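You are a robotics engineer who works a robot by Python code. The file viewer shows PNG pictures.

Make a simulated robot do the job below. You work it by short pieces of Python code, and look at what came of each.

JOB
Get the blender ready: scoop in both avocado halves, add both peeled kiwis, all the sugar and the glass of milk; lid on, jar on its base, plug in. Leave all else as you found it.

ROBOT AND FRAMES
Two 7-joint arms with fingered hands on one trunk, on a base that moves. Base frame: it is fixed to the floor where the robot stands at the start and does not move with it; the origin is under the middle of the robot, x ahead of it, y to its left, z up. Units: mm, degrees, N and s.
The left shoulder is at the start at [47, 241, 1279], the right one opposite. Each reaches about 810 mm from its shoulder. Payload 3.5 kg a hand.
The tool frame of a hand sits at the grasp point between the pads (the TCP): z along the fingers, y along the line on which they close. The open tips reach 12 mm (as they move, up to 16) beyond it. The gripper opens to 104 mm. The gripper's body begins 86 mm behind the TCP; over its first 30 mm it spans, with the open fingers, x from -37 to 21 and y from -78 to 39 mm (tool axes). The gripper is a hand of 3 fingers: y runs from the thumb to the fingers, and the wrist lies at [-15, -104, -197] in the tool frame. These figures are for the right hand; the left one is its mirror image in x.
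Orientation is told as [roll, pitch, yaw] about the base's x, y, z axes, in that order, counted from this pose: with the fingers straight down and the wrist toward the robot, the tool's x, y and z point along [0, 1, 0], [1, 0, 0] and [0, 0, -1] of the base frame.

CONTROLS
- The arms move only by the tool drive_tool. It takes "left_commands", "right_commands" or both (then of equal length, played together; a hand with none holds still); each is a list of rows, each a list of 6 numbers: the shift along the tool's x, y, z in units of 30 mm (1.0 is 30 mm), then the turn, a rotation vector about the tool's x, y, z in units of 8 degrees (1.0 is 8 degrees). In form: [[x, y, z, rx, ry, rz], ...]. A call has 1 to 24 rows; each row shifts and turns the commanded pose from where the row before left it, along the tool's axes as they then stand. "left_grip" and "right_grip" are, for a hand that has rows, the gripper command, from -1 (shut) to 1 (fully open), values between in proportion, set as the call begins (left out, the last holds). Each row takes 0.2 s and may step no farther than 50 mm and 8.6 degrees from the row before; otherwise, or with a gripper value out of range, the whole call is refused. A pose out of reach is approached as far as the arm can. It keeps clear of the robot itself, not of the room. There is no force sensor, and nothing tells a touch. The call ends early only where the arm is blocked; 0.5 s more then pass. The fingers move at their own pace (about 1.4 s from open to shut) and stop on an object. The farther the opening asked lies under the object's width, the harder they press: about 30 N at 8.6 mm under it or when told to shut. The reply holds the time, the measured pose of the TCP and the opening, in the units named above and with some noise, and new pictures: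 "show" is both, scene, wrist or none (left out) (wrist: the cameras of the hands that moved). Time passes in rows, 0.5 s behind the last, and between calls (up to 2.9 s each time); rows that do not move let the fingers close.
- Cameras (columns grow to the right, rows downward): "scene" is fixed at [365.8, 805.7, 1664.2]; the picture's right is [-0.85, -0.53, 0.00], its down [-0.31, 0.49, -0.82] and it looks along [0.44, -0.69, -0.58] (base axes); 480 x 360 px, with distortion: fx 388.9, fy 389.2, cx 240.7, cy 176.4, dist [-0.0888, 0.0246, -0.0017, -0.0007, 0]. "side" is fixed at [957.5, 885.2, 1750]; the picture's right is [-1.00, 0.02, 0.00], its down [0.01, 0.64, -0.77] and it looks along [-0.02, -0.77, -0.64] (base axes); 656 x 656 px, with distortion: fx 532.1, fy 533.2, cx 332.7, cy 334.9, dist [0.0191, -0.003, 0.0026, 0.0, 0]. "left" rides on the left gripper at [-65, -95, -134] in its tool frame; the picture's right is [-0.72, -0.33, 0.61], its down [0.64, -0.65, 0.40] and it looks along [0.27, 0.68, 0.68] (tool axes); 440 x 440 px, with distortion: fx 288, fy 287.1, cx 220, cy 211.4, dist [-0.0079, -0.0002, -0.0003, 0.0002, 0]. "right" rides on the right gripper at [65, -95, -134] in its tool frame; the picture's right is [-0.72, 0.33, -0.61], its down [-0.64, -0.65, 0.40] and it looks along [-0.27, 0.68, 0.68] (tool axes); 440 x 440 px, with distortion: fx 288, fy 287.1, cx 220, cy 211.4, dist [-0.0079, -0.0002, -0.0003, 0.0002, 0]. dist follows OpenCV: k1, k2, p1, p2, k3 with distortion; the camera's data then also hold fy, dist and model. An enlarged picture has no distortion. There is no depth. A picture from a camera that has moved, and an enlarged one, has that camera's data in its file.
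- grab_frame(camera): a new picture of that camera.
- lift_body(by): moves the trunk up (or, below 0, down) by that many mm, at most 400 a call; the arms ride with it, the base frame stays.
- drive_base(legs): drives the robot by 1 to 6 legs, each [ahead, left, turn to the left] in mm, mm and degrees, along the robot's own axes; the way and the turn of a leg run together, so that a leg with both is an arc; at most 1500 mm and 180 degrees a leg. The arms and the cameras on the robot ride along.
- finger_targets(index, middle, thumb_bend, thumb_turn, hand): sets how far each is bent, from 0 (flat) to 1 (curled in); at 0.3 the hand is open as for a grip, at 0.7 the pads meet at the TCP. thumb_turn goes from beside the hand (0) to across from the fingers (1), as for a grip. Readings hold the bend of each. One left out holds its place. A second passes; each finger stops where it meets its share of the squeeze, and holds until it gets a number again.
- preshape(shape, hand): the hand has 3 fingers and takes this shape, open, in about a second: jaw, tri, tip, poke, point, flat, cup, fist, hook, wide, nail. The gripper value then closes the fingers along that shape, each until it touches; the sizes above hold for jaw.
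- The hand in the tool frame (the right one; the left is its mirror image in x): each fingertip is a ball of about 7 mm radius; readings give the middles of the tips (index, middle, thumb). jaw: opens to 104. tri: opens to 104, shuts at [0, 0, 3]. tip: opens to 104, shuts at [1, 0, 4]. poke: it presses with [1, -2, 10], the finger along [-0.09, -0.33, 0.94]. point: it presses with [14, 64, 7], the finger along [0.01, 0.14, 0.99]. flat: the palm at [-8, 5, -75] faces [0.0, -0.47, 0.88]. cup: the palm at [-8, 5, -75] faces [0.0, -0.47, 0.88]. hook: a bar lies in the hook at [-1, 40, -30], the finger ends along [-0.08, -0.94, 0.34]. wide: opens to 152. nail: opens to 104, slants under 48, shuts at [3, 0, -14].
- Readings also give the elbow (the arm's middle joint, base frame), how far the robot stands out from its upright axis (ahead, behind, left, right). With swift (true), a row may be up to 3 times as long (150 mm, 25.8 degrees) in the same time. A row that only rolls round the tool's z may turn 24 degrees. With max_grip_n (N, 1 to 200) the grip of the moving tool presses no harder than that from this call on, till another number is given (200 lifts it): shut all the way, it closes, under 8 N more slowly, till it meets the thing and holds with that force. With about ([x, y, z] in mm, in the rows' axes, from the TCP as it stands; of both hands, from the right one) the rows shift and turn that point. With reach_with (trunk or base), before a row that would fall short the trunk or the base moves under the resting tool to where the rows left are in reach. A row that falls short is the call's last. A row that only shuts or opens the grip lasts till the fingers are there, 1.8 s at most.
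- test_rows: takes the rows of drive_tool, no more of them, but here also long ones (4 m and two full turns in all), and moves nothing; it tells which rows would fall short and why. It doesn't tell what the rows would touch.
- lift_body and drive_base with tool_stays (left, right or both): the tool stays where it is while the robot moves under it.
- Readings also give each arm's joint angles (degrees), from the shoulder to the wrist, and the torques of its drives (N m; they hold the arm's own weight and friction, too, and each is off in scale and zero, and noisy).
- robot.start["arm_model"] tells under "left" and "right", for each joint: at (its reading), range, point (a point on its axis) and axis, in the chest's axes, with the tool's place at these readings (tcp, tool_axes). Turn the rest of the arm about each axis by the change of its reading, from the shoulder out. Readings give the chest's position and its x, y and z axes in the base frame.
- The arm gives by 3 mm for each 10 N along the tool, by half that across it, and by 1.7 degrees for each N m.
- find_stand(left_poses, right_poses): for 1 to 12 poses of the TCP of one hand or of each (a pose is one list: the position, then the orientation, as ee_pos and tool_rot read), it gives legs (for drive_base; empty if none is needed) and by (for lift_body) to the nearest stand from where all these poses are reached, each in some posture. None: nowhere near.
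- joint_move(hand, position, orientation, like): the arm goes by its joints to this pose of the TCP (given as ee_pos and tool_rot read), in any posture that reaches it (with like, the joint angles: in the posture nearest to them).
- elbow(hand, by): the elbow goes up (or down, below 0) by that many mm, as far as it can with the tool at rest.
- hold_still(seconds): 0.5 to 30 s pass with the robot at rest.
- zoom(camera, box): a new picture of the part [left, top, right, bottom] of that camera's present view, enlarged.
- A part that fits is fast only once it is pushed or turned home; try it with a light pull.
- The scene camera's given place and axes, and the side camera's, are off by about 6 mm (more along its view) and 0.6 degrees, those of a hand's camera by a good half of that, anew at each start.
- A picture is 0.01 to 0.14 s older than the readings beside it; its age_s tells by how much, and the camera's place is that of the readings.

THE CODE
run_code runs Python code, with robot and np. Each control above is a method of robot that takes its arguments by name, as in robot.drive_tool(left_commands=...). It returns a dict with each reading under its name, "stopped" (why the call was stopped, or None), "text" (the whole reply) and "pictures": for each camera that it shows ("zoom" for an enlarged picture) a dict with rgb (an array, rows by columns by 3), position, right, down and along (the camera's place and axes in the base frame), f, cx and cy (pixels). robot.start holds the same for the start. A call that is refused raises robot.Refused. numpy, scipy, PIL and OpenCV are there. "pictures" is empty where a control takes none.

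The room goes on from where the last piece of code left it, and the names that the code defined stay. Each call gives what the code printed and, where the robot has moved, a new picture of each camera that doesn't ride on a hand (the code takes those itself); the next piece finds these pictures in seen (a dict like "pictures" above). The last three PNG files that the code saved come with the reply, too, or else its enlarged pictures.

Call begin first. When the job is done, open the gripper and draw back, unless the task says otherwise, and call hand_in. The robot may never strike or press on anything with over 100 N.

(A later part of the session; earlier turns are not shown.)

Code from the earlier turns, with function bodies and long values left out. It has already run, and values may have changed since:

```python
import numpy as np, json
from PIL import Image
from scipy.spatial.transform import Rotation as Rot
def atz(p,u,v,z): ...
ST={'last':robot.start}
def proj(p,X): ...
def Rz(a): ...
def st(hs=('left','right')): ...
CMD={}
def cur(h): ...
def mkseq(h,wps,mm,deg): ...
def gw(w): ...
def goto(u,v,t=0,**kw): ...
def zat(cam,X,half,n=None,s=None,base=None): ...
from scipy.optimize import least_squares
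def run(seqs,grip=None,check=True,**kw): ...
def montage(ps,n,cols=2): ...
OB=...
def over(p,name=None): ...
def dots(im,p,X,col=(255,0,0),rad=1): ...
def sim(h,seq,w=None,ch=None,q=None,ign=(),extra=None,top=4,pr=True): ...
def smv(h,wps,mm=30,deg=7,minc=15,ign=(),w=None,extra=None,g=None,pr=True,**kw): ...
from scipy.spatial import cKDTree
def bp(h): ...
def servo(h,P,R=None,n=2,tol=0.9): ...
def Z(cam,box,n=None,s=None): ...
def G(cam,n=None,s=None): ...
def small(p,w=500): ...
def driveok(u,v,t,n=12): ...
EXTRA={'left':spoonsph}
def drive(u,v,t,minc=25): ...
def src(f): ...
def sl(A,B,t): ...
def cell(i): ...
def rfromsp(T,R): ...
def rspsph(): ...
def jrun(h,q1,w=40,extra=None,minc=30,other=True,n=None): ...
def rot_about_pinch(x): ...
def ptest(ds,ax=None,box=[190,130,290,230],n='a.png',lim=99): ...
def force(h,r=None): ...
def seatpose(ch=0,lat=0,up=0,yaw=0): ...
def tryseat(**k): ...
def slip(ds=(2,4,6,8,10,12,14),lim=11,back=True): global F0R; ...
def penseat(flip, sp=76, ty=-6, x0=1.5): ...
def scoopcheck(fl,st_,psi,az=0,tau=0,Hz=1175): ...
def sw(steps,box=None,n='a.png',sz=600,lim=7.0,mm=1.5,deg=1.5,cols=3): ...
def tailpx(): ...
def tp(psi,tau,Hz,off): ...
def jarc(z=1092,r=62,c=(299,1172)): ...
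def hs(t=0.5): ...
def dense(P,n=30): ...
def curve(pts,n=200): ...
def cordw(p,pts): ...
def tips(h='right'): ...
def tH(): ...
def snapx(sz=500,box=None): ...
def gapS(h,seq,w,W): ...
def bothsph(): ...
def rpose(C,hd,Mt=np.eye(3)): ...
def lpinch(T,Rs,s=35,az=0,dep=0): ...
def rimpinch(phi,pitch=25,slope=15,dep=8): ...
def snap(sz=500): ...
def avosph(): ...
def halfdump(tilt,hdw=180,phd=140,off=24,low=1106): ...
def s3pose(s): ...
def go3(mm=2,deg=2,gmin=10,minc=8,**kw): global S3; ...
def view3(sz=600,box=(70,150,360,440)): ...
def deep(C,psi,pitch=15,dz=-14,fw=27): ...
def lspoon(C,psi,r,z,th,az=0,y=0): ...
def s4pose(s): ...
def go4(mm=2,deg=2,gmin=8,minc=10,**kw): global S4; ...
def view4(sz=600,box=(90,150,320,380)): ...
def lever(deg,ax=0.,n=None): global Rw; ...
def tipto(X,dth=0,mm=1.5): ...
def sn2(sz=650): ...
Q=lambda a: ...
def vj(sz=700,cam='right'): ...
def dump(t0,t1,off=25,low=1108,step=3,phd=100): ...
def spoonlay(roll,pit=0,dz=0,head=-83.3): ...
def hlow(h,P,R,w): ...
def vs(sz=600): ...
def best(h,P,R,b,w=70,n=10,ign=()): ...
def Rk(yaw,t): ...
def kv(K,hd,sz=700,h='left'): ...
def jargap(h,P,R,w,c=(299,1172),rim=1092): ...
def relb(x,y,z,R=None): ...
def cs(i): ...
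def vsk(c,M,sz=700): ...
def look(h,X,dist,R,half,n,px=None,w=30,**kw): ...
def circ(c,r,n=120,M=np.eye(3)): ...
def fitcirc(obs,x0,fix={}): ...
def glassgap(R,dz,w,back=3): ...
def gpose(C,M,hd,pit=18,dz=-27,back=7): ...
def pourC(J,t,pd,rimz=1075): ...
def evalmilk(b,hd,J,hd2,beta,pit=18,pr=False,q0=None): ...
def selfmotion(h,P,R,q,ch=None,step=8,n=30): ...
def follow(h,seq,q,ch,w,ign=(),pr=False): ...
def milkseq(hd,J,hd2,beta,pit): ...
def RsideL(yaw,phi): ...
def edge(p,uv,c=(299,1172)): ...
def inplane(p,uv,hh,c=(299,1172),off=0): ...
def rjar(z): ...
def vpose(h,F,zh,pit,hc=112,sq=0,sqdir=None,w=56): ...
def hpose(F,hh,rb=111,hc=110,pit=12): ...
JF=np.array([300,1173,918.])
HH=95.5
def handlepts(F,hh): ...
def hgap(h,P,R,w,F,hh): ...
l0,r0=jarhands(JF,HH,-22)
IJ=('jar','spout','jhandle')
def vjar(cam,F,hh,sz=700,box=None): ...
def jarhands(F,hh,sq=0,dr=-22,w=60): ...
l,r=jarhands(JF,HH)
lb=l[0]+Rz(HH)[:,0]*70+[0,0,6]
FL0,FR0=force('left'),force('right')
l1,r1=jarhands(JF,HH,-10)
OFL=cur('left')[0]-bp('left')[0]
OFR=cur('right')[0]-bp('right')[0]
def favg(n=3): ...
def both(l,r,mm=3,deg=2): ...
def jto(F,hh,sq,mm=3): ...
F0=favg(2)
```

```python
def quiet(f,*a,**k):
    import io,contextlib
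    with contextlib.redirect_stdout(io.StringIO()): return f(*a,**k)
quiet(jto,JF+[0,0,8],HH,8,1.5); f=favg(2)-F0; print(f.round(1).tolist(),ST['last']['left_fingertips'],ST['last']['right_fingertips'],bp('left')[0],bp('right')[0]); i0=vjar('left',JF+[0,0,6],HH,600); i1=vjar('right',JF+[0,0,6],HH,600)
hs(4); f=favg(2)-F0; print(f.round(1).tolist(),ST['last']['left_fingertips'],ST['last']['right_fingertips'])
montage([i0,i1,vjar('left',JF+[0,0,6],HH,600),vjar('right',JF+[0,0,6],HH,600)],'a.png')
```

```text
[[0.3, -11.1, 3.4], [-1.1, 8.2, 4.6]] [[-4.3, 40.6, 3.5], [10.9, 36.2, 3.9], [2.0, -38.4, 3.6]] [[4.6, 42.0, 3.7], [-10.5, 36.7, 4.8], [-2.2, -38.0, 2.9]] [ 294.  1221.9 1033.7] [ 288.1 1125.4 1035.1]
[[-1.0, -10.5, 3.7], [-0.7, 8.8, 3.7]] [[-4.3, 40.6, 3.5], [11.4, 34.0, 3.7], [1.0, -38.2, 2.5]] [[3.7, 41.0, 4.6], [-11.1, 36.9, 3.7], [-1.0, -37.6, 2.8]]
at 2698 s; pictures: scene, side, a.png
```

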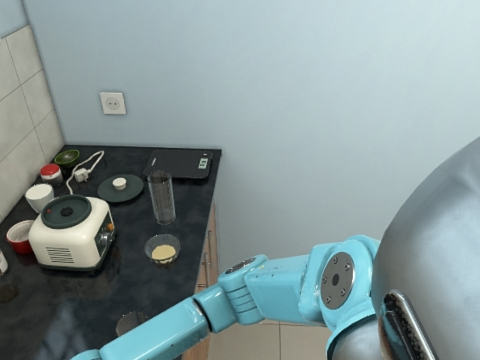

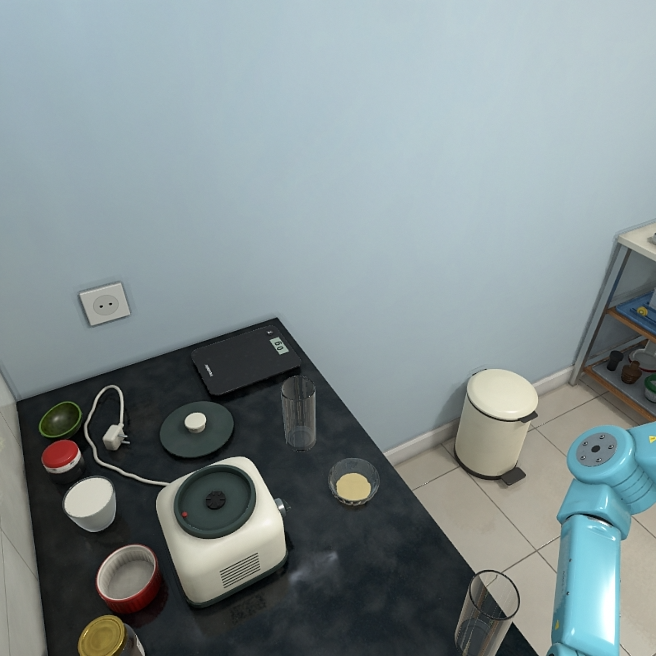

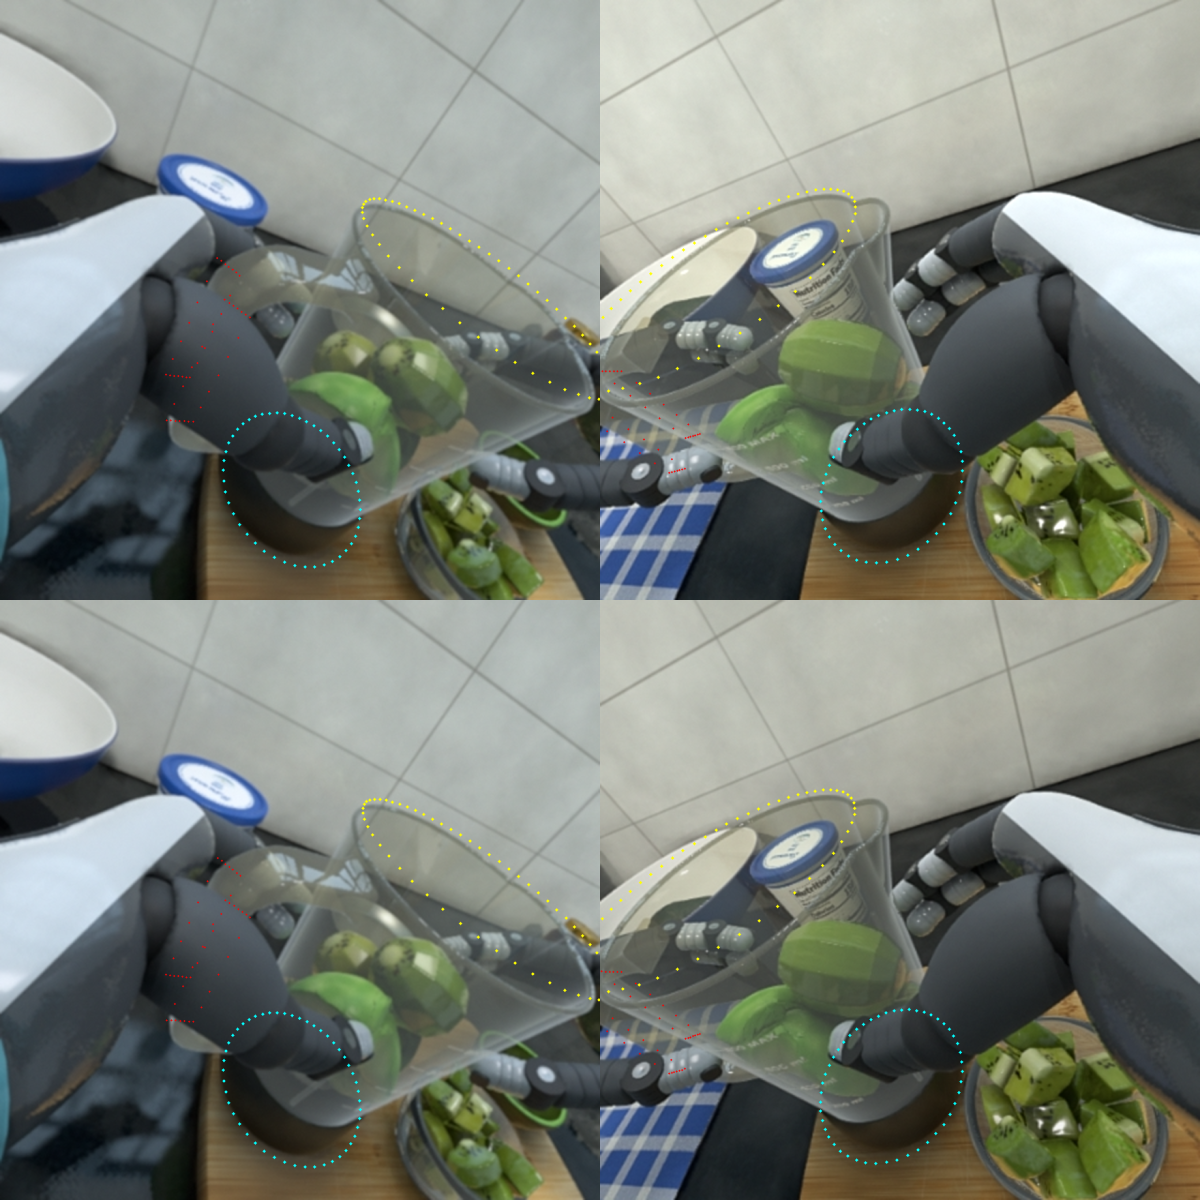

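```python
quiet(jto,JF+[0,0,8],HH,15,1.5); f=favg(2)-F0; print(f.round(1).tolist(),ST['last']['left_fingertips'],ST['last']['right_fingertips'])
quiet(jto,JF+[0,0,30],HH,15,3); f=favg(2)-F0; print(f.round(1).tolist(),ST['last']['left_fingertips'],ST['last']['right_fingertips'],bp('left')[0],bp('right')[0])
JA=G('left','a.png',s=2); JB=G('right','b.png',s=2)
```

```text
[[1.4, -21.8, 1.9], [-1.8, 17.9, 3.7]] [[-3.9, 41.0, 3.1], [12.3, 36.8, 4.1], [1.6, -37.2, 3.2]] [[3.7, 43.0, 4.2], [-11.8, 38.4, 4.0], [-1.5, -35.4, 1.3]]
[[-2.5, -19.4, 4.6], [-3.1, 16.2, 5.4]] [[-4.0, 41.7, 2.6], [11.6, 38.4, 4.2], [2.1, -37.0, 3.0]] [[3.4, 43.5, 3.6], [-11.3, 37.8, 4.0], [-4.1, -36.5, 3.4]] [ 294.9 1220.5 1055.5] [ 290.7 1127.  1057.8]
at 2703 s; pictures: scene, side, a.png, b.png
```

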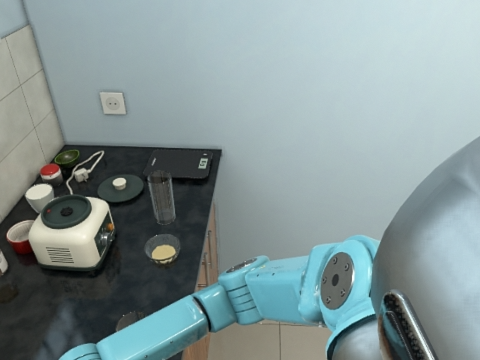

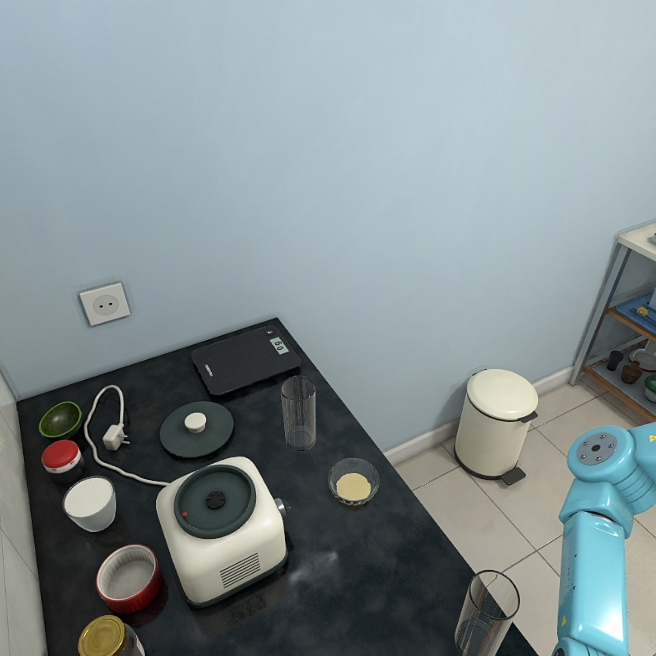

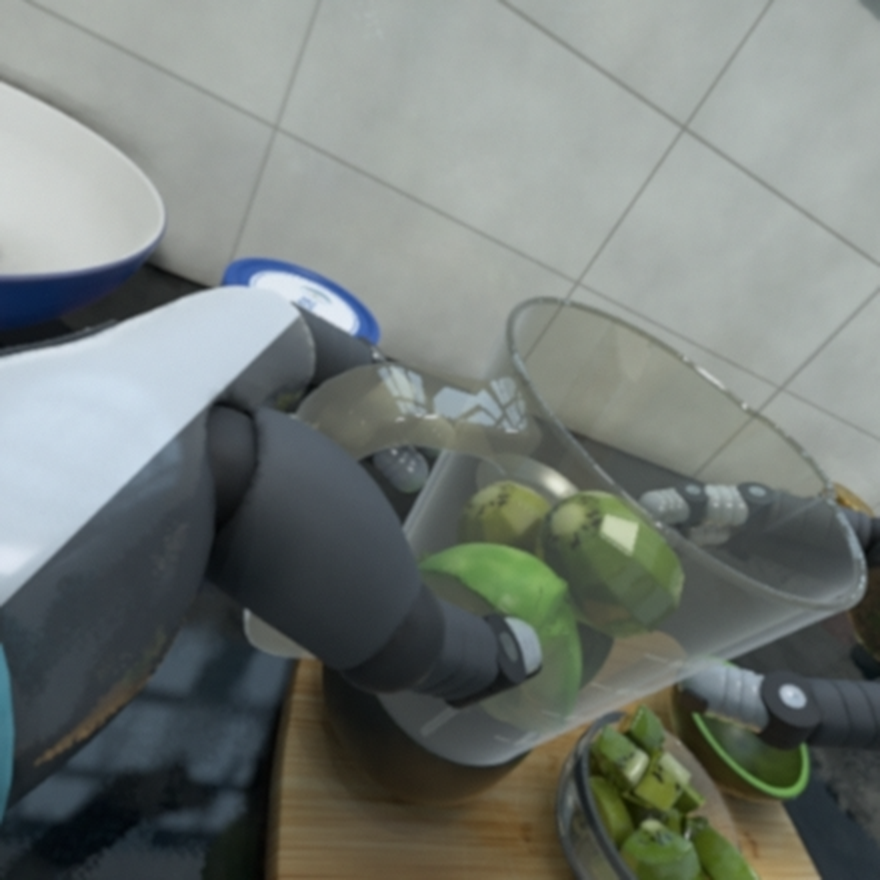

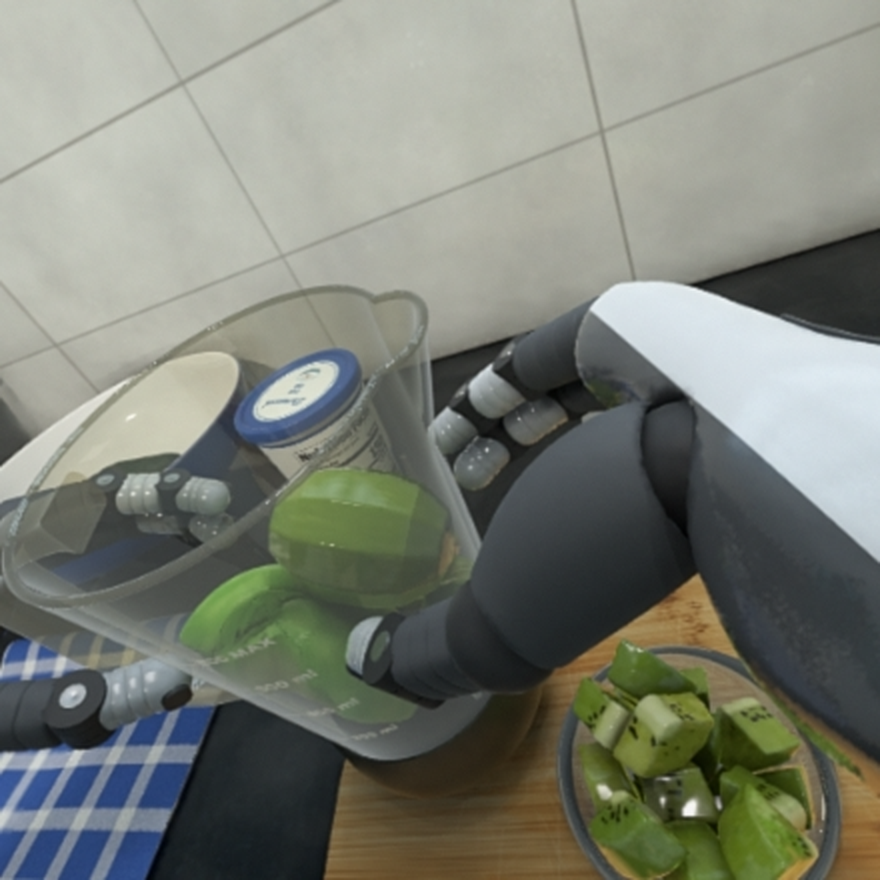

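```python
def fitjar(obs,F,M=np.eye(3),pr=True):
    def mk(x): Q=Rot.from_rotvec(np.radians([x[3],x[4],0])).as_matrix()@M; return np.array(F)+x[:3]+(M-Q)@[0,0,110],Q
    def f(x):
        Ff,Q=mk(x); r=[]
        for p,hh_,rr,P in obs:
            c=Ff+Q[:,2]*hh_; uv=proj(p,circ(c,rr,500,Q)); d,i=cKDTree(uv).query(np.array(P,float),k=1); i=np.clip(i,1,498); e=uv[i+1]-uv[i-1]; D=np.array(P)-uv[i]
            r+=list((D[:,0]*e[:,1]-D[:,1]*e[:,0])/np.linalg.norm(e,axis=1)*np.linalg.norm(c-p['position'])/(p['f']*p.get('s',1)))
        return np.r_[r,x*.005]
    s=least_squares(f,np.zeros(5),loss='soft_l1',f_scale=.7); Ff,Q=mk(s.x)
    if pr: print('foot',Ff.round(1),'lean(u,v) deg',np.degrees(Q[:2,2]).round(1).tolist(),'rms',np.sqrt(np.mean(s.fun[:-5]**2)).round(2))
    return Ff,Q
ra=[(510,335),(520,308),(560,299),(620,318),(690,362),(760,420),(820,478),(858,550),(858,590),(825,604),(760,587),(680,537),(600,468),(540,398)]
rb=[(8,570),(20,515),(70,440),(140,375),(220,322),(290,292),(340,286),(390,370),(330,440),(250,515),(160,575),(80,603),(30,600)]
ca=[(380,697),(410,735),(450,760),(490,766),(525,755)]; cb=[(345,750),(375,760),(420,755),(460,730),(490,697)]
Fj,Qj=fitjar([(JA,174,61,ra),(JB,174,61,rb),(JA,32,47,ca),(JB,32,47,cb)],JF+[0,0,25]); print(bp('left')[1].round(3)[:,1],bp('right')[1].round(3)[:,1],ST['last']['left_tool_rot'])
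```

```text
foot [ 315.5 1169.1  939.2] lean(u,v) deg [-4.1, 1.2] rms 1.03
[ 1.   0.2 -0. ] [ 1.  -0.3 -0. ] [-70.3, 0.2, 42.1]
at 2703 s; pictures: none, as the robot has not moved
```

```python
def jrig(d=(0,0,0),rot=(0,0,0),c=None,mm=4,deg=1):
    (P0,A0),(P1,A1)=cur('left'),cur('right'); c=(P0+P1)/2 if c is None else np.array(c,float); d=np.array(d,float); rv=np.radians(rot)
    n=int(max(2,np.ceil(np.linalg.norm(d)/mm),np.ceil(np.linalg.norm(rot)/deg))); L=[];Rr=[]
    for t in np.linspace(0,1,n+1)[1:]:
        s=t*t*(3-2*t) if n>5 and n<=24 else t; Q=Rot.from_rotvec(rv*s).as_matrix(); L.append((c+d*s+Q@(P0-c),Q@A0)); Rr.append((c+d*s+Q@(P1-c),Q@A1))
    quiet(run,{'left':L,'right':Rr})
Pr,Rr_=bp('right'); JT,JR=Rr_.T@(Fj-Pr),Rr_.T@Qj
def jarsph(): return np.array([np.r_[JT+JR@[x,y,z],r] for z,r0,r in ((12,36,13),(90,30,25),(160,48,14)) for x,y in Rz(0)[:2,:2]@np.array([[0,0]]) .T.reshape(2,1).T.tolist().__class__([[0,0]]).__class__([[0,0]]) ] ) if False else np.array([np.r_[JT+JR@[r0*np.cos(a),r0*np.sin(a),z],r] for z,r0,r in ((12,38,13),(90,30,25),(160,48,14)) for a in np.arange(8)*np.pi/4])
EXTRA['right']=jarsph
for k_ in IJ: OB.pop(k_)
jrig(rot=(0.5,4,0)); jrig(d=(0,0,85),mm=4); f=favg(1)-F0; print(f.round(1).tolist(),ST['last']['left_fingertips'],ST['last']['right_fingertips'])
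Pr,Rr_=bp('right'); Fj,Qj=Pr+Rr_@JT,Rr_@JR; print(Fj,Qj[:,2])
def vjar2(sz=700):
    Pr,Rr_=bp('right'); F,Q=Pr+Rr_@JT,Rr_@JR; out=[]
    for cam in('left','right'):
        p=G(cam,s=2); im=over(p); dots(im,p,circ(F+Q[:,2]*174,61,60,Q),(255,255,0),2); dots(im,p,circ(F+Q[:,2]*32,47,50,Q),(0,255,255),2); out.append(small(im,sz))
    return out
montage(vjar2(),'a.png'); print(driveok(-280,830,0))
```

```text
[[-9.3, -14.1, 7.5], [-6.8, 14.2, 6.9]] [[-4.3, 41.9, 2.7], [11.7, 37.8, 3.4], [2.1, -37.0, 3.0]] [[3.4, 43.5, 3.6], [-11.3, 37.8, 4.0], [-4.1, -36.5, 3.4]]
[ 305.5 1170.5 1022.2] [-0.  0.  1.]
(47, 'kbowl')
at 2710 s; pictures: scene, side, a.png
```

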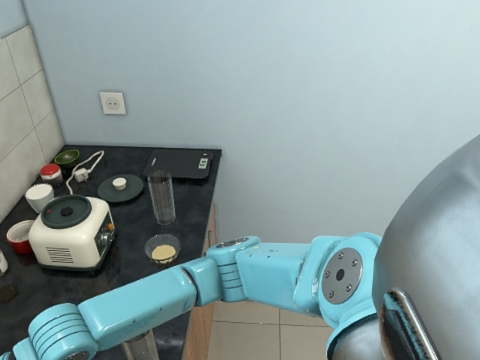

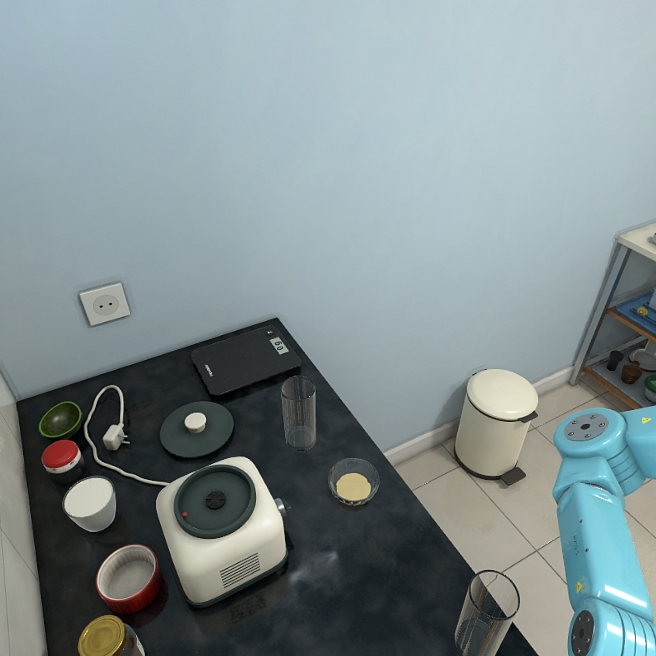

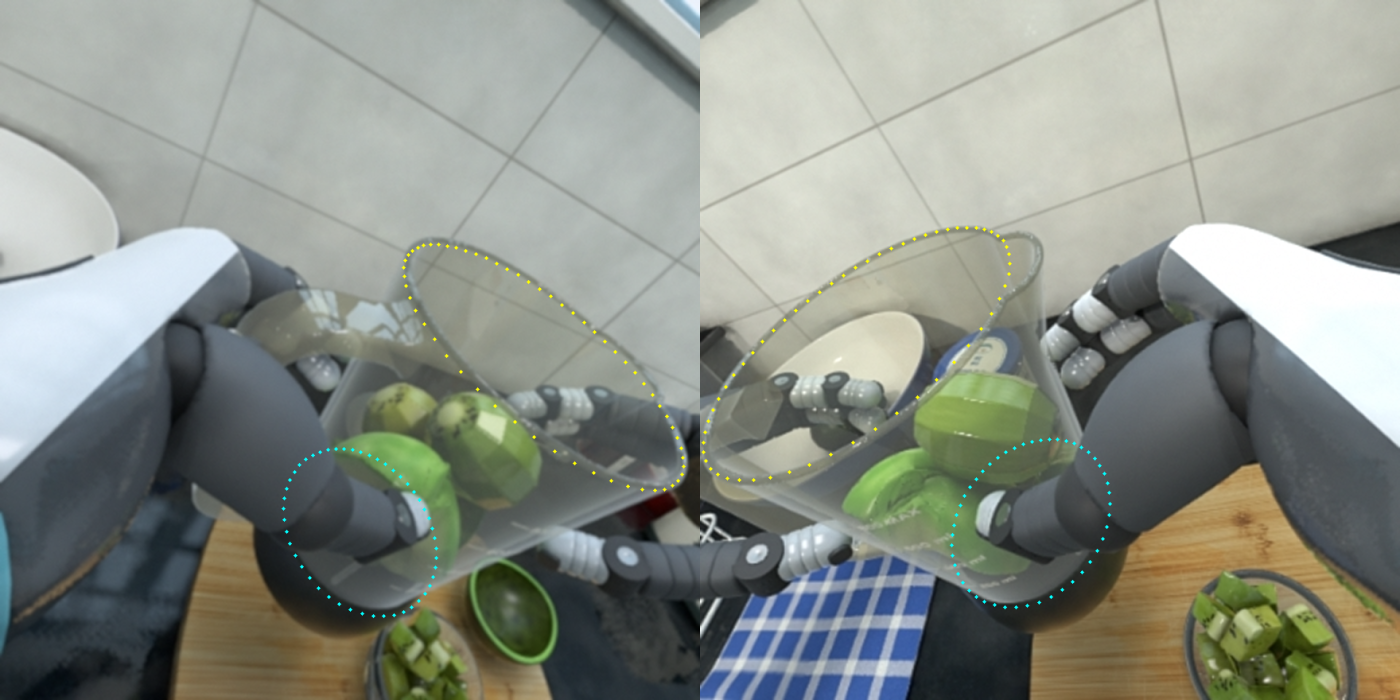

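```python
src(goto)
Pl0,Rl0=bp('left'); Pr0,Rr0=bp('right'); print(np.linalg.norm(Pl0-Pr0))
drive(-257,1150,0); print(np.linalg.norm(bp('left')[0]-bp('right')[0]),ST['last']['left_fingertips'],ST['last']['right_fingertips']); ims=vjar2(550)
montage(ims,'a.png')
```

```text
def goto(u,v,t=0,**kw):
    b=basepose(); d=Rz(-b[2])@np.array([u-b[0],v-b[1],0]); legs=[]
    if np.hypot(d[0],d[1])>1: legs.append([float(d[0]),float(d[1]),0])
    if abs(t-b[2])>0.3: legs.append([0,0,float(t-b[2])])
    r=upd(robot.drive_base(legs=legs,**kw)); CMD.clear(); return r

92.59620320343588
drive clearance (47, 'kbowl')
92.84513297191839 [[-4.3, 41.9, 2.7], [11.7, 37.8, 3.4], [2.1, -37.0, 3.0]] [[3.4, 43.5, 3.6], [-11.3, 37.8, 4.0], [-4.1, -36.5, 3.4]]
at 2712 s; pictures: scene, side, a.png
```

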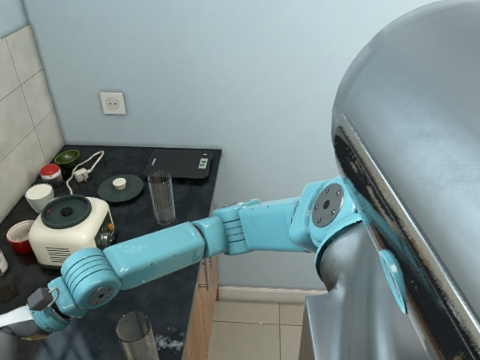

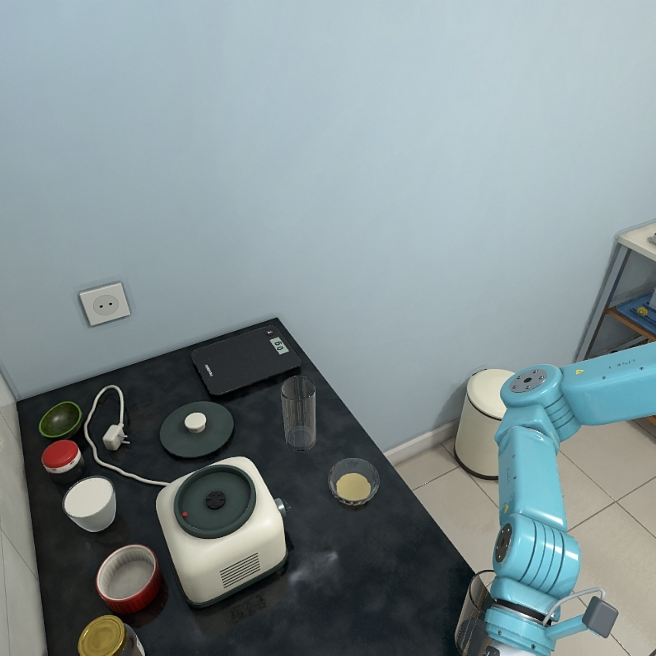

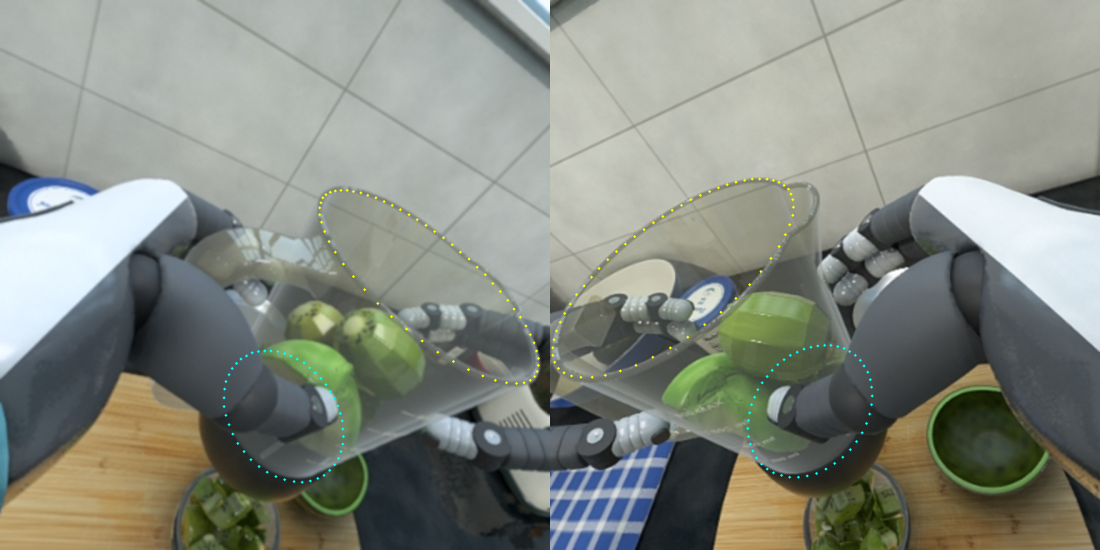

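```python
drive(-279,825,0); st(); print(np.linalg.norm(bp('left')[0]-bp('right')[0]))
Pr,Rr_=bp('right'); Fj,Qj=Pr+Rr_@JT,Rr_@JR; print(Fj)
for tgt in ((285,745),(290,755),(300,750)):
    d=np.r_[tgt,901]-Fj
    for h in('left','right'):
        P,R=cur(h); print(tgt,end=' '); sim(h,mkseq(h,[(P+d*[1,1,0],R),(P+d,R)],20,5),w=60,ign=('counter',))
montage(vjar2(550),'a.png')
```

```text
drive clearance (46, 'kbowl')
t 2714.4 base [-274.2  830.5   -0.4] chest [-263.3  828.9 1362.6] trunk [-456.0, 298.0]
left [ 270.1  793.4 1141.3] rpy [-69.1   4.1  11. ] w 61.8 jaw q [ 33.7  16.2 -38.8  98.4  30.1 -41.3  84. ] elb [ -70.  1134.9 1121.9]
right [ 263.9  700.  1141.6] rpy [ 63.5   4.  -17.7] w 61.9 jaw q [ 33.3  43.2 -38.4 108.5  41.5 -38.   89.3] elb [-108.   394.8 1174.7]
93.28959797633172
[ 280.   743.3 1022.8]
(285, 745) left ikerr 0.1 q [ 30.4  15.2 -46.2  78.7  35.1 -18.6  75.3] elb [ -83.4 1127.8 1110.5] [('glassA', (28, 7, 36)), ('shell1', (72, 7, 10)), ('board0', (104, 7, 36)), ('kbowl', (107, 7, 38))]
(285, 745) right ikerr 0.1 q [ 27.8  38.2 -45.6  90.9  41.2 -18.6  80.3] elb [-119.5  417.1 1145.4] [('base', (27, 7, 11)), ('seat', (56, 7, 10)), ('glassB', (80, 7, 42)), ('sugar', (91, 7, 36))]
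(290, 755) left ikerr 0.0 q [ 31.4  16.7 -46.8  78.   38.6 -17.8  73.3] elb [ -79.9 1135.  1114.5] [('glassA', (39, 7, 36)), ('shell1', (69, 7, 10)), ('kbowl', (99, 7, 38)), ('board0', (104, 7, 36))]
(290, 755) right ikerr 0.0 q [ 28.6  36.3 -45.8  89.8  39.8 -19.4  80.9] elb [-114.2  425.5 1142.1] [('base', (31, 7, 10)), ('seat', (61, 7, 10)), ('glassB', (86, 7, 42)), ('sugar', (93, 7, 36))]
(300, 750) left ikerr 0.0 q [ 33.6  15.5 -47.9  74.7  40.7 -16.8  72. ] elb [ -70.4 1128.3 1119.3] [('glassA', (42, 8, 37)), ('shell1', (70, 8, 10)), ('kbowl', (97, 8, 38)), ('board0', (104, 8, 36))]
(300, 750) right ikerr 0.2 q [ 30.8  36.4 -47.2  87.1  43.8 -18.2  78. ] elb [-106.2  425.5 1147. ] [('base', (25, 8, 10)), ('seat', (52, 8, 10)), ('glassB', (80, 8, 42)), ('sugar', (94, 8, 36))]
at 2714 s; pictures: scene, side, a.png
```

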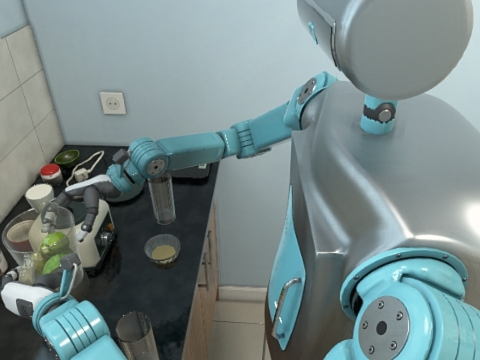

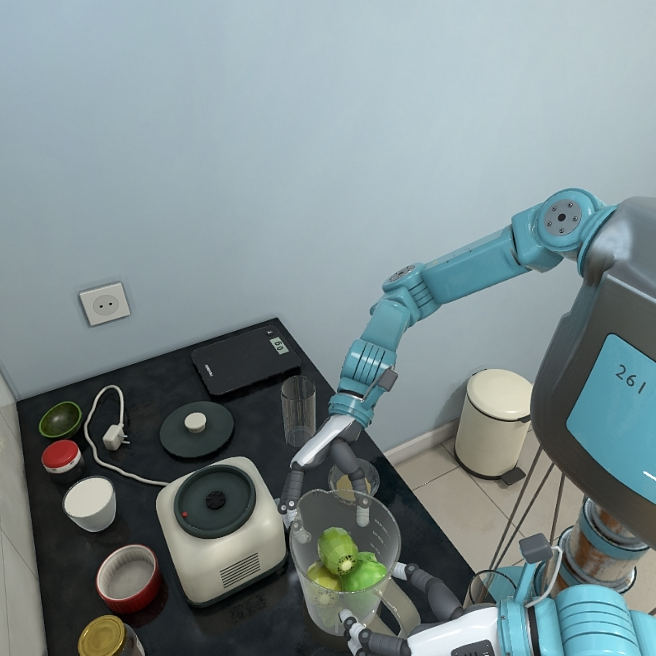

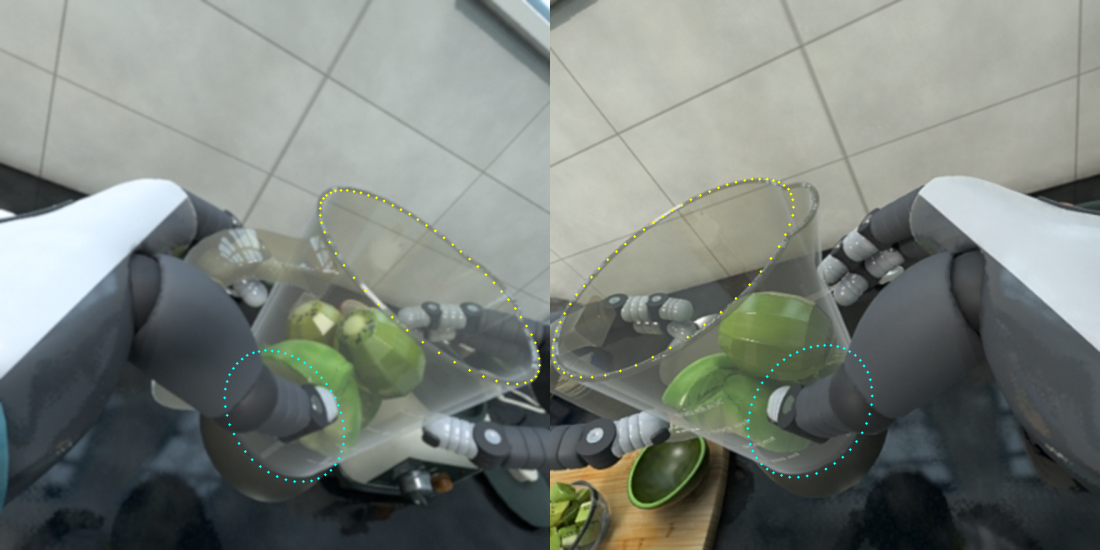

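```python
d=np.array([292,748,901.])-Fj
jrig(d=d*[1,1,0]+[0,0,-5],mm=3); print(np.linalg.norm(bp('left')[0]-bp('right')[0]),ST['last']['right_fingertips'])
jrig(d=(0,0,d[2]+5+14),mm=4.5); print(np.linalg.norm(bp('left')[0]-bp('right')[0]))
Pr,Rr_=bp('right'); Fj,Qj=Pr+Rr_@JT,Rr_@JR; print(Fj,np.degrees(Qj[:2,2])); Fa=favg(2)
ims=vjar2(550); p=zat('side',Fj+[0,0,90],90); im=over(p); dots(im,p,circ(Fj+Qj[:,2]*174,61,60,Qj),(255,255,0),2); dots(im,p,circ(Fj,49.7,50,Qj),(0,255,255),2); montage(ims+[small(im,550)],'a.png',3)
```

```text
92.50974239431979 [[3.4, 43.5, 3.6], [-11.3, 37.8, 4.0], [-4.1, -36.5, 3.4]]
93.84235297043102
[292.1 749.3 914.8] [-0.2  0.9]
at 2722 s; pictures: scene, side, a.png
```

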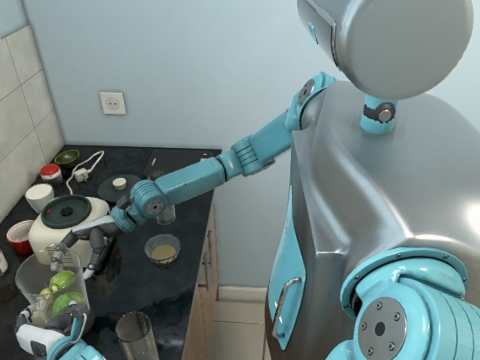

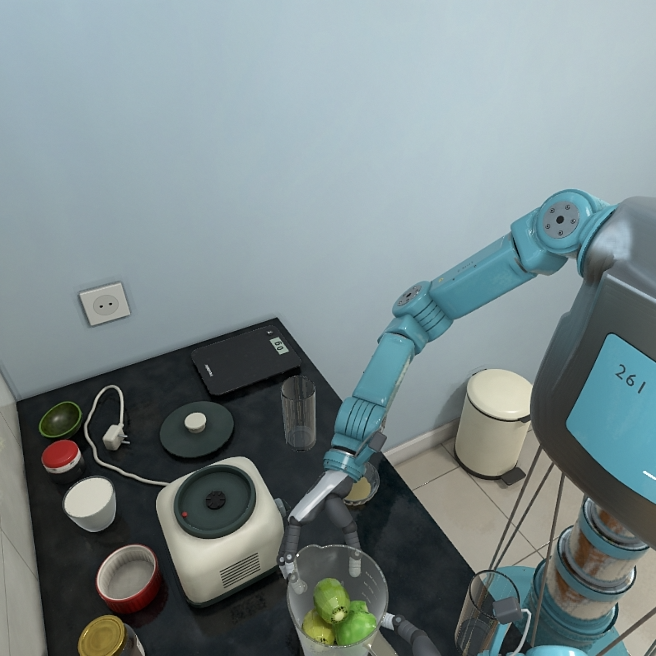

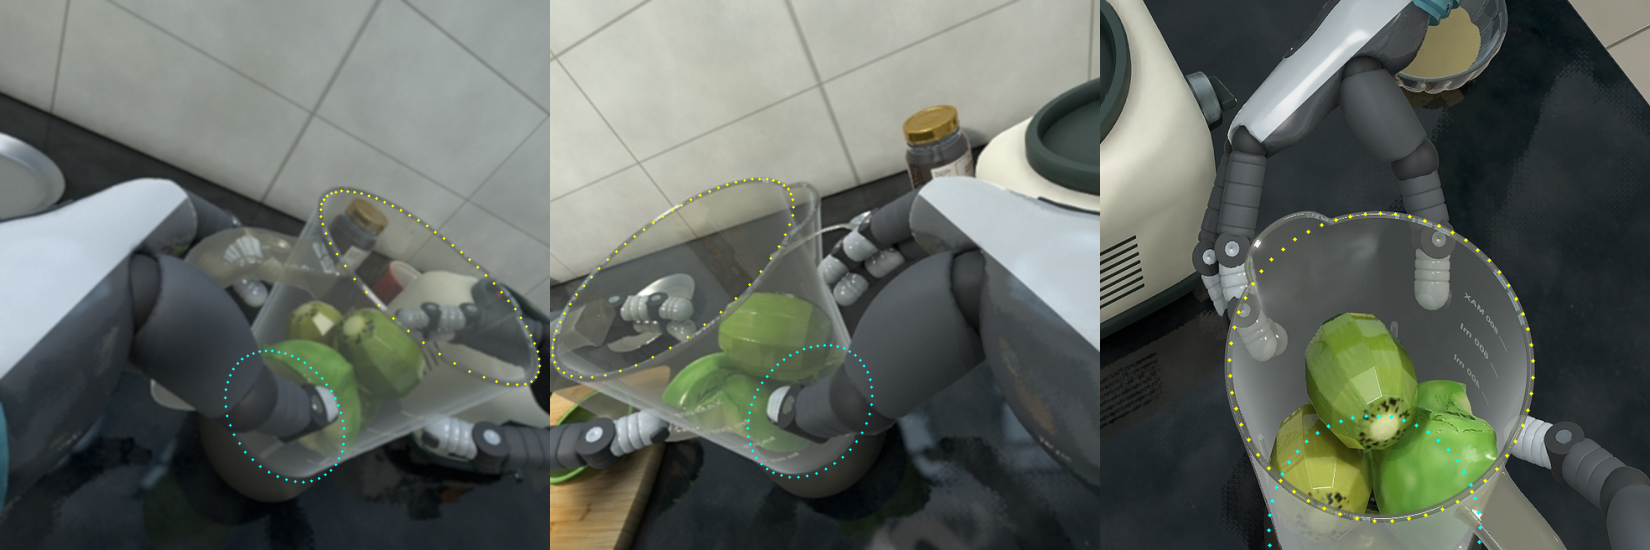

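```python
for dz,ro in ((-11,0),(-4,0),(-3,-1.5),(-3,-1.5)):
    jrig(d=(0,0,dz),rot=(0,ro,0),mm=1.5); print(dz,(favg(1)-Fa).round(1).tolist(),bp('right')[0],ST['last']['right_fingertips'][2])
a_=Rz(HH-9)[:,0]
def apart(s,mm=2):
    (P0,A0),(P1,A1)=cur('left'),cur('right'); quiet(both,(P0+a_*s,A0),(P1-a_*s,A1),mm)
apart(10,1.5); print((favg(1)-Fa).round(1).tolist()); apart(16,2); hs(.5); EXTRA.pop('right'); CMD.clear(); st()
JA=G('left','a.png',s=2); JB=G('right','b.png',s=2); JS=zat('side',Fj+[0,0,120],70,'c.png')
```

```text
-11 [[0.3, -0.3, -0.1], [0.7, 2.0, -0.6]] [ 275.7  704.8 1022.4] [-4.1, -36.5, 3.4]
-4 [[-0.1, 0.1, -1.2], [0.2, 0.4, -1.4]] [ 276.3  706.4 1020.6] [-4.1, -36.5, 3.4]
-3 [[1.0, -0.9, -3.7], [0.5, 1.7, -4.9]] [ 276.2  705.4 1018.7] [-2.4, -36.2, 2.9]
-3 [[2.1, -2.4, -7.1], [3.8, 3.8, -8.2]] [ 275.2  705.5 1017.4] [-1.6, -35.8, 2.9]
[[0.8, 13.2, -3.5], [2.3, -10.4, -6.4]]
t 2733.3 base [-274.3  830.1   -0.3] chest [-264.5  829.4 1362.9] trunk [-456.0, 298.0]
left [ 280.1  814.5 1015.1] rpy [-70.2   0.9   9.7] w 59.1 jaw q [ 33.8  19.8 -52.1  75.8  45.7 -10.5  69. ] elb [ -77.9 1150.5 1121.7]
right [ 272.2  692.3 1015.3] rpy [ 65.3   1.2 -16.5] w 59.0 jaw q [ 30.3  40.  -50.6  87.   48.  -10.3  74.9] elb [-115.1  411.7 1155. ]
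at 2733 s; pictures: scene, side, a.png, b.png, c.png
```

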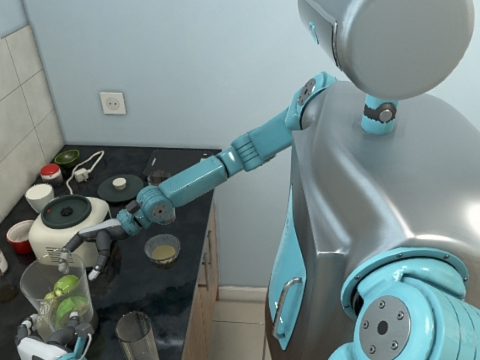

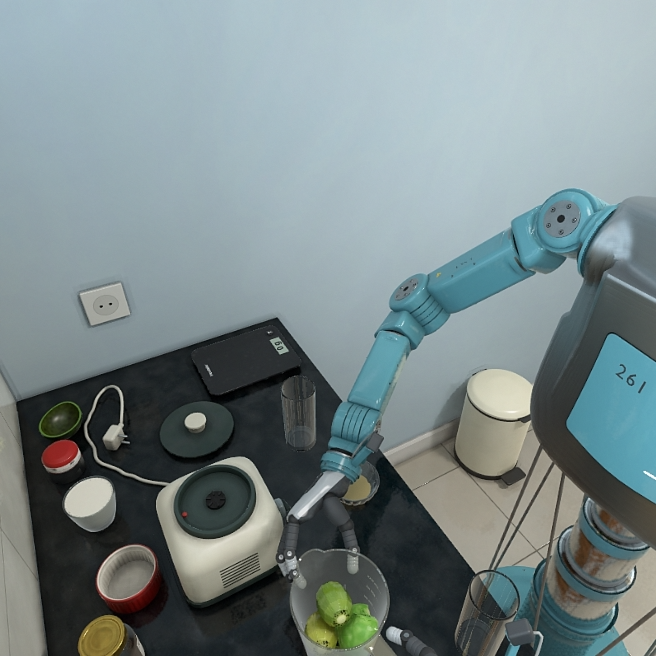

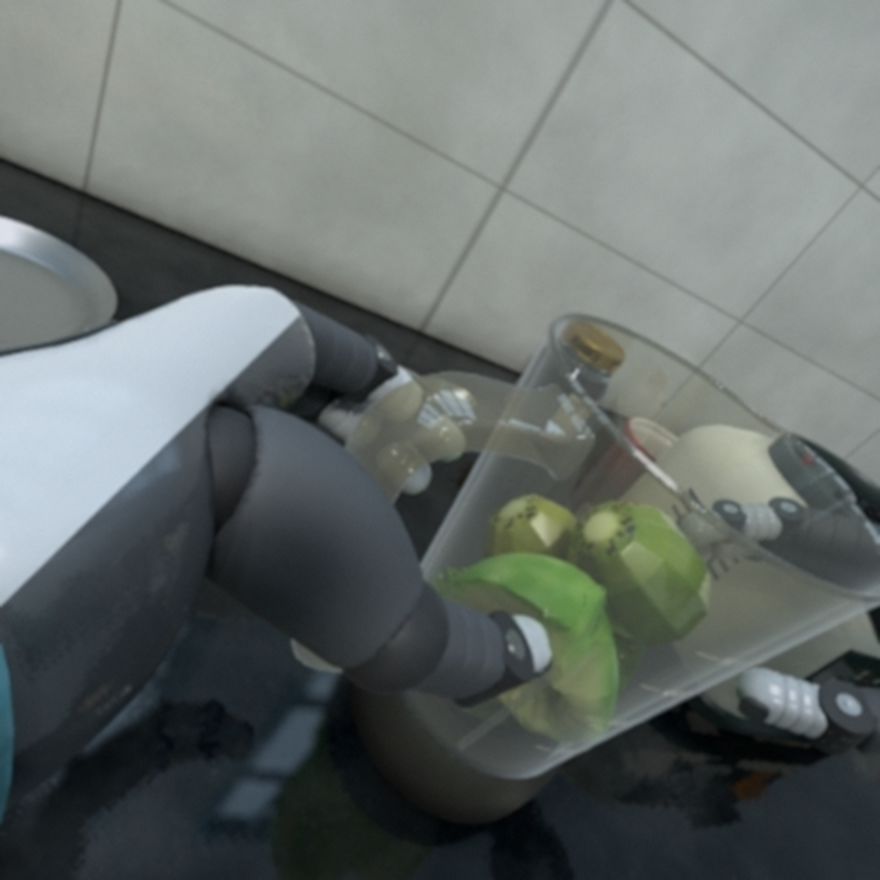

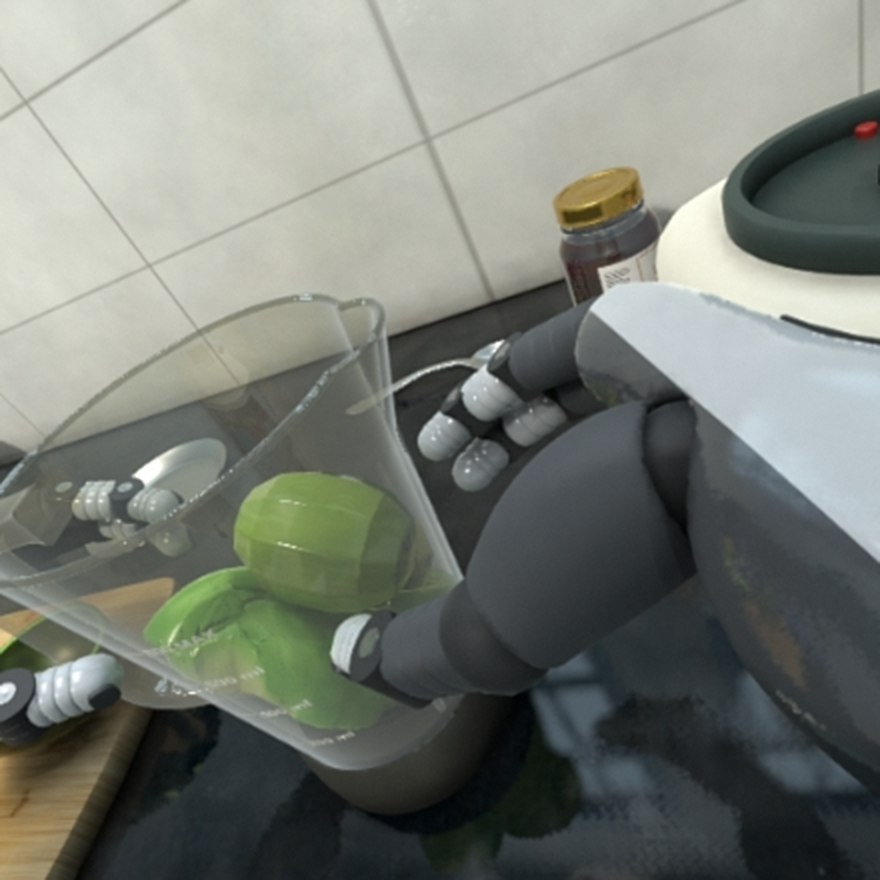

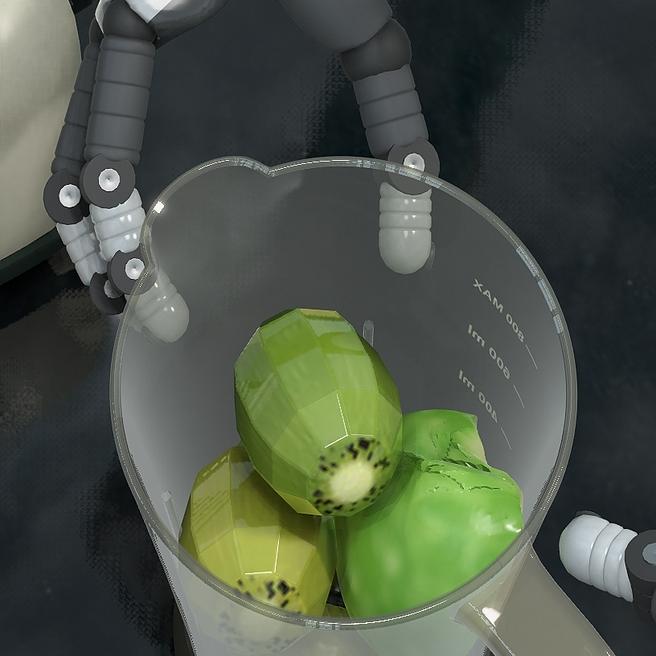

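```python
rs=[(275,167),(340,160),(410,172),(480,210),(535,270),(568,345),(573,420),(555,490),(510,560),(440,610),(360,627),(280,617),(205,580),(150,520),(118,440),(116,370),(135,300)]
ra=[(551,335),(562,318),(600,322),(660,348),(730,395),(800,448),(860,503),(860,598),(800,575),(720,520),(640,450),(580,385)]
rb=[(0,495),(50,438),(120,382),(200,331),(270,302),(320,297),(340,368),(280,435),(200,505),(120,552),(50,577),(10,582)]
c_,e=fitcirc([(JS,rs),(JA,ra),(JB,rb)],[292,748,1075,61]); print(c_,e,fitcirc([(JA,ra),(JB,rb)],[292,748,1075,61]))
JF=np.array([c_[0],c_[1],901.]); sp=atz(JS,178,185,1075)-JF; HH=np.degrees(np.arctan2(sp[1],sp[0]))+180; print('handle heading from spout',HH,np.hypot(*sp[:2]),[ (lambda x:(np.degrees(np.arctan2(x[1],x[0])).round(1),np.hypot(*x[:2]).round()))(atz(JS,u,v,1063)-JF) for u,v in ((540,558),(463,610),(615,655),(497,655))])
def setjar(F,hh,top=174):
    OB['jar']=[F[0],F[1],63,F[2]+top+1]; OB['spout']=[*(F[:2]-Rz(hh)[:2,0]*55),18,F[2]+top+1]; OB['jhandle']=[*(F[:2]+Rz(hh)[:2,0]*90),22,F[2]+165]
setjar(JF,HH)
P,R=cur('right'); smv('right',[(P-a_*6+[-2,0,20],R),(P-a_*18+[-6,0,45],R),(P-a_*30+[-20,0,150],R)],8,3,w=60,ign=('jar',),minc=3)
P,R=cur('left'); smv('left',[(P+a_*6+[-2,0,15],R),(P+a_*18+[-3,0,45],R),(P+a_*30+[-4,0,150],R)],8,3,w=60,ign=IJ,minc=5)
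JS2=zat('side',JF+[0,0,120],70,'c.png')
```

```text
[ 288.8  751.  1073.3   61.4] 0.9 (array([ 290. ,  748.1, 1073. ,   62. ]), np.float64(0.83))
handle heading from spout 98.48631600764332 70.33356077540856 [(np.float64(108.3), np.float64(65.0)), (np.float64(86.8), np.float64(61.0)), (np.float64(104.1), np.float64(93.0)), (np.float64(88.3), np.float64(74.0))]
right ikerr 0.1 q [ 32.3  53.5 -38.  111.4  49.9 -29.8  86.4] elb [-130.5  356.  1206.4] [('spout', (-10, 0, 9)), ('base', (20, 0, 11)), ('seat', (44, 1, 10)), ('glassB', (65, 0, 42))]
[('spout', (-10, 0, 9)), ('base', (20, 0, 11)), ('seat', (44, 1, 10)), ('glassB', (65, 0, 42))]
Traceback (most recent call last):
  File "code610", line 9, in <module>
    P,R=cur('right'); smv('right',[(P-a_*6+[-2,0,20],R),(P-a_*18+[-6,0,45],R),(P-a_*30+[-20,0,150],R)],8,3,w=60,ign=('jar',),minc=3)
                      ~~~^^^^^^^^^^^^^^^^^^^^^^^^^^^^^^^^^^^^^^^^^^^^^^^^^^^^^^^^^^^^^^^^^^^^^^^^^^^^^^^^^^^^^^^^^^^^^^^^^^^^^^^^^^^
  File "code28", line 7, in smv
    if b[0][1][0]<minc: print(b); raise RuntimeError('too close')
                                  ^^^^^^^^^^^^^^^^^^^^^^^^^^^^^^^
RuntimeError: too close
at 2733 s; pictures: none, as the robot has not moved
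```

```python
JF=np.array([289.5,749.5,900.]); HH=97.5; setjar(JF,HH)
P,R=cur('right'); smv('right',[(P-a_*7+[-2,0,20],R),(P-a_*20+[-6,0,45],R),(P-a_*32+[-20,0,150],R)],8,3,w=60,ign=IJ,minc=3)
P,R=cur('left'); smv('left',[(P+a_*6+[-2,0,15],R),(P+a_*18+[-3,0,45],R),(P+a_*30+[-4,0,150],R)],8,3,w=60,ign=IJ,minc=5)
JS2=zat('side',JF+[0,0,120],70); im=over(JS2); dots(im,JS2,circ(JF+[0,0,174],61.5,60),(255,255,0),2); Image.fromarray(im).save('c.png')
```

```text
right ikerr 0.1 q [ 32.5  54.  -38.3 111.3  50.3 -29.4  86.4] elb [-131.1  354.4 1208.3] [('base', (20, 0, 11)), ('seat', (44, 2, 10)), ('glassB', (65, 0, 42)), ('sugar', (85, 0, 36))]
left ikerr 0.1 q [ 36.5  25.7 -38.8 100.4  40.7 -36.5  80.1] elb [ -66.5 1183.2 1142.9] [('glassA', (48, 0, 36)), ('shell1', (67, 0, 11)), ('kbowl', (86, 0, 38)), ('board0', (98, 0, 36))]
at 2743 s; pictures: scene, side, c.png
```

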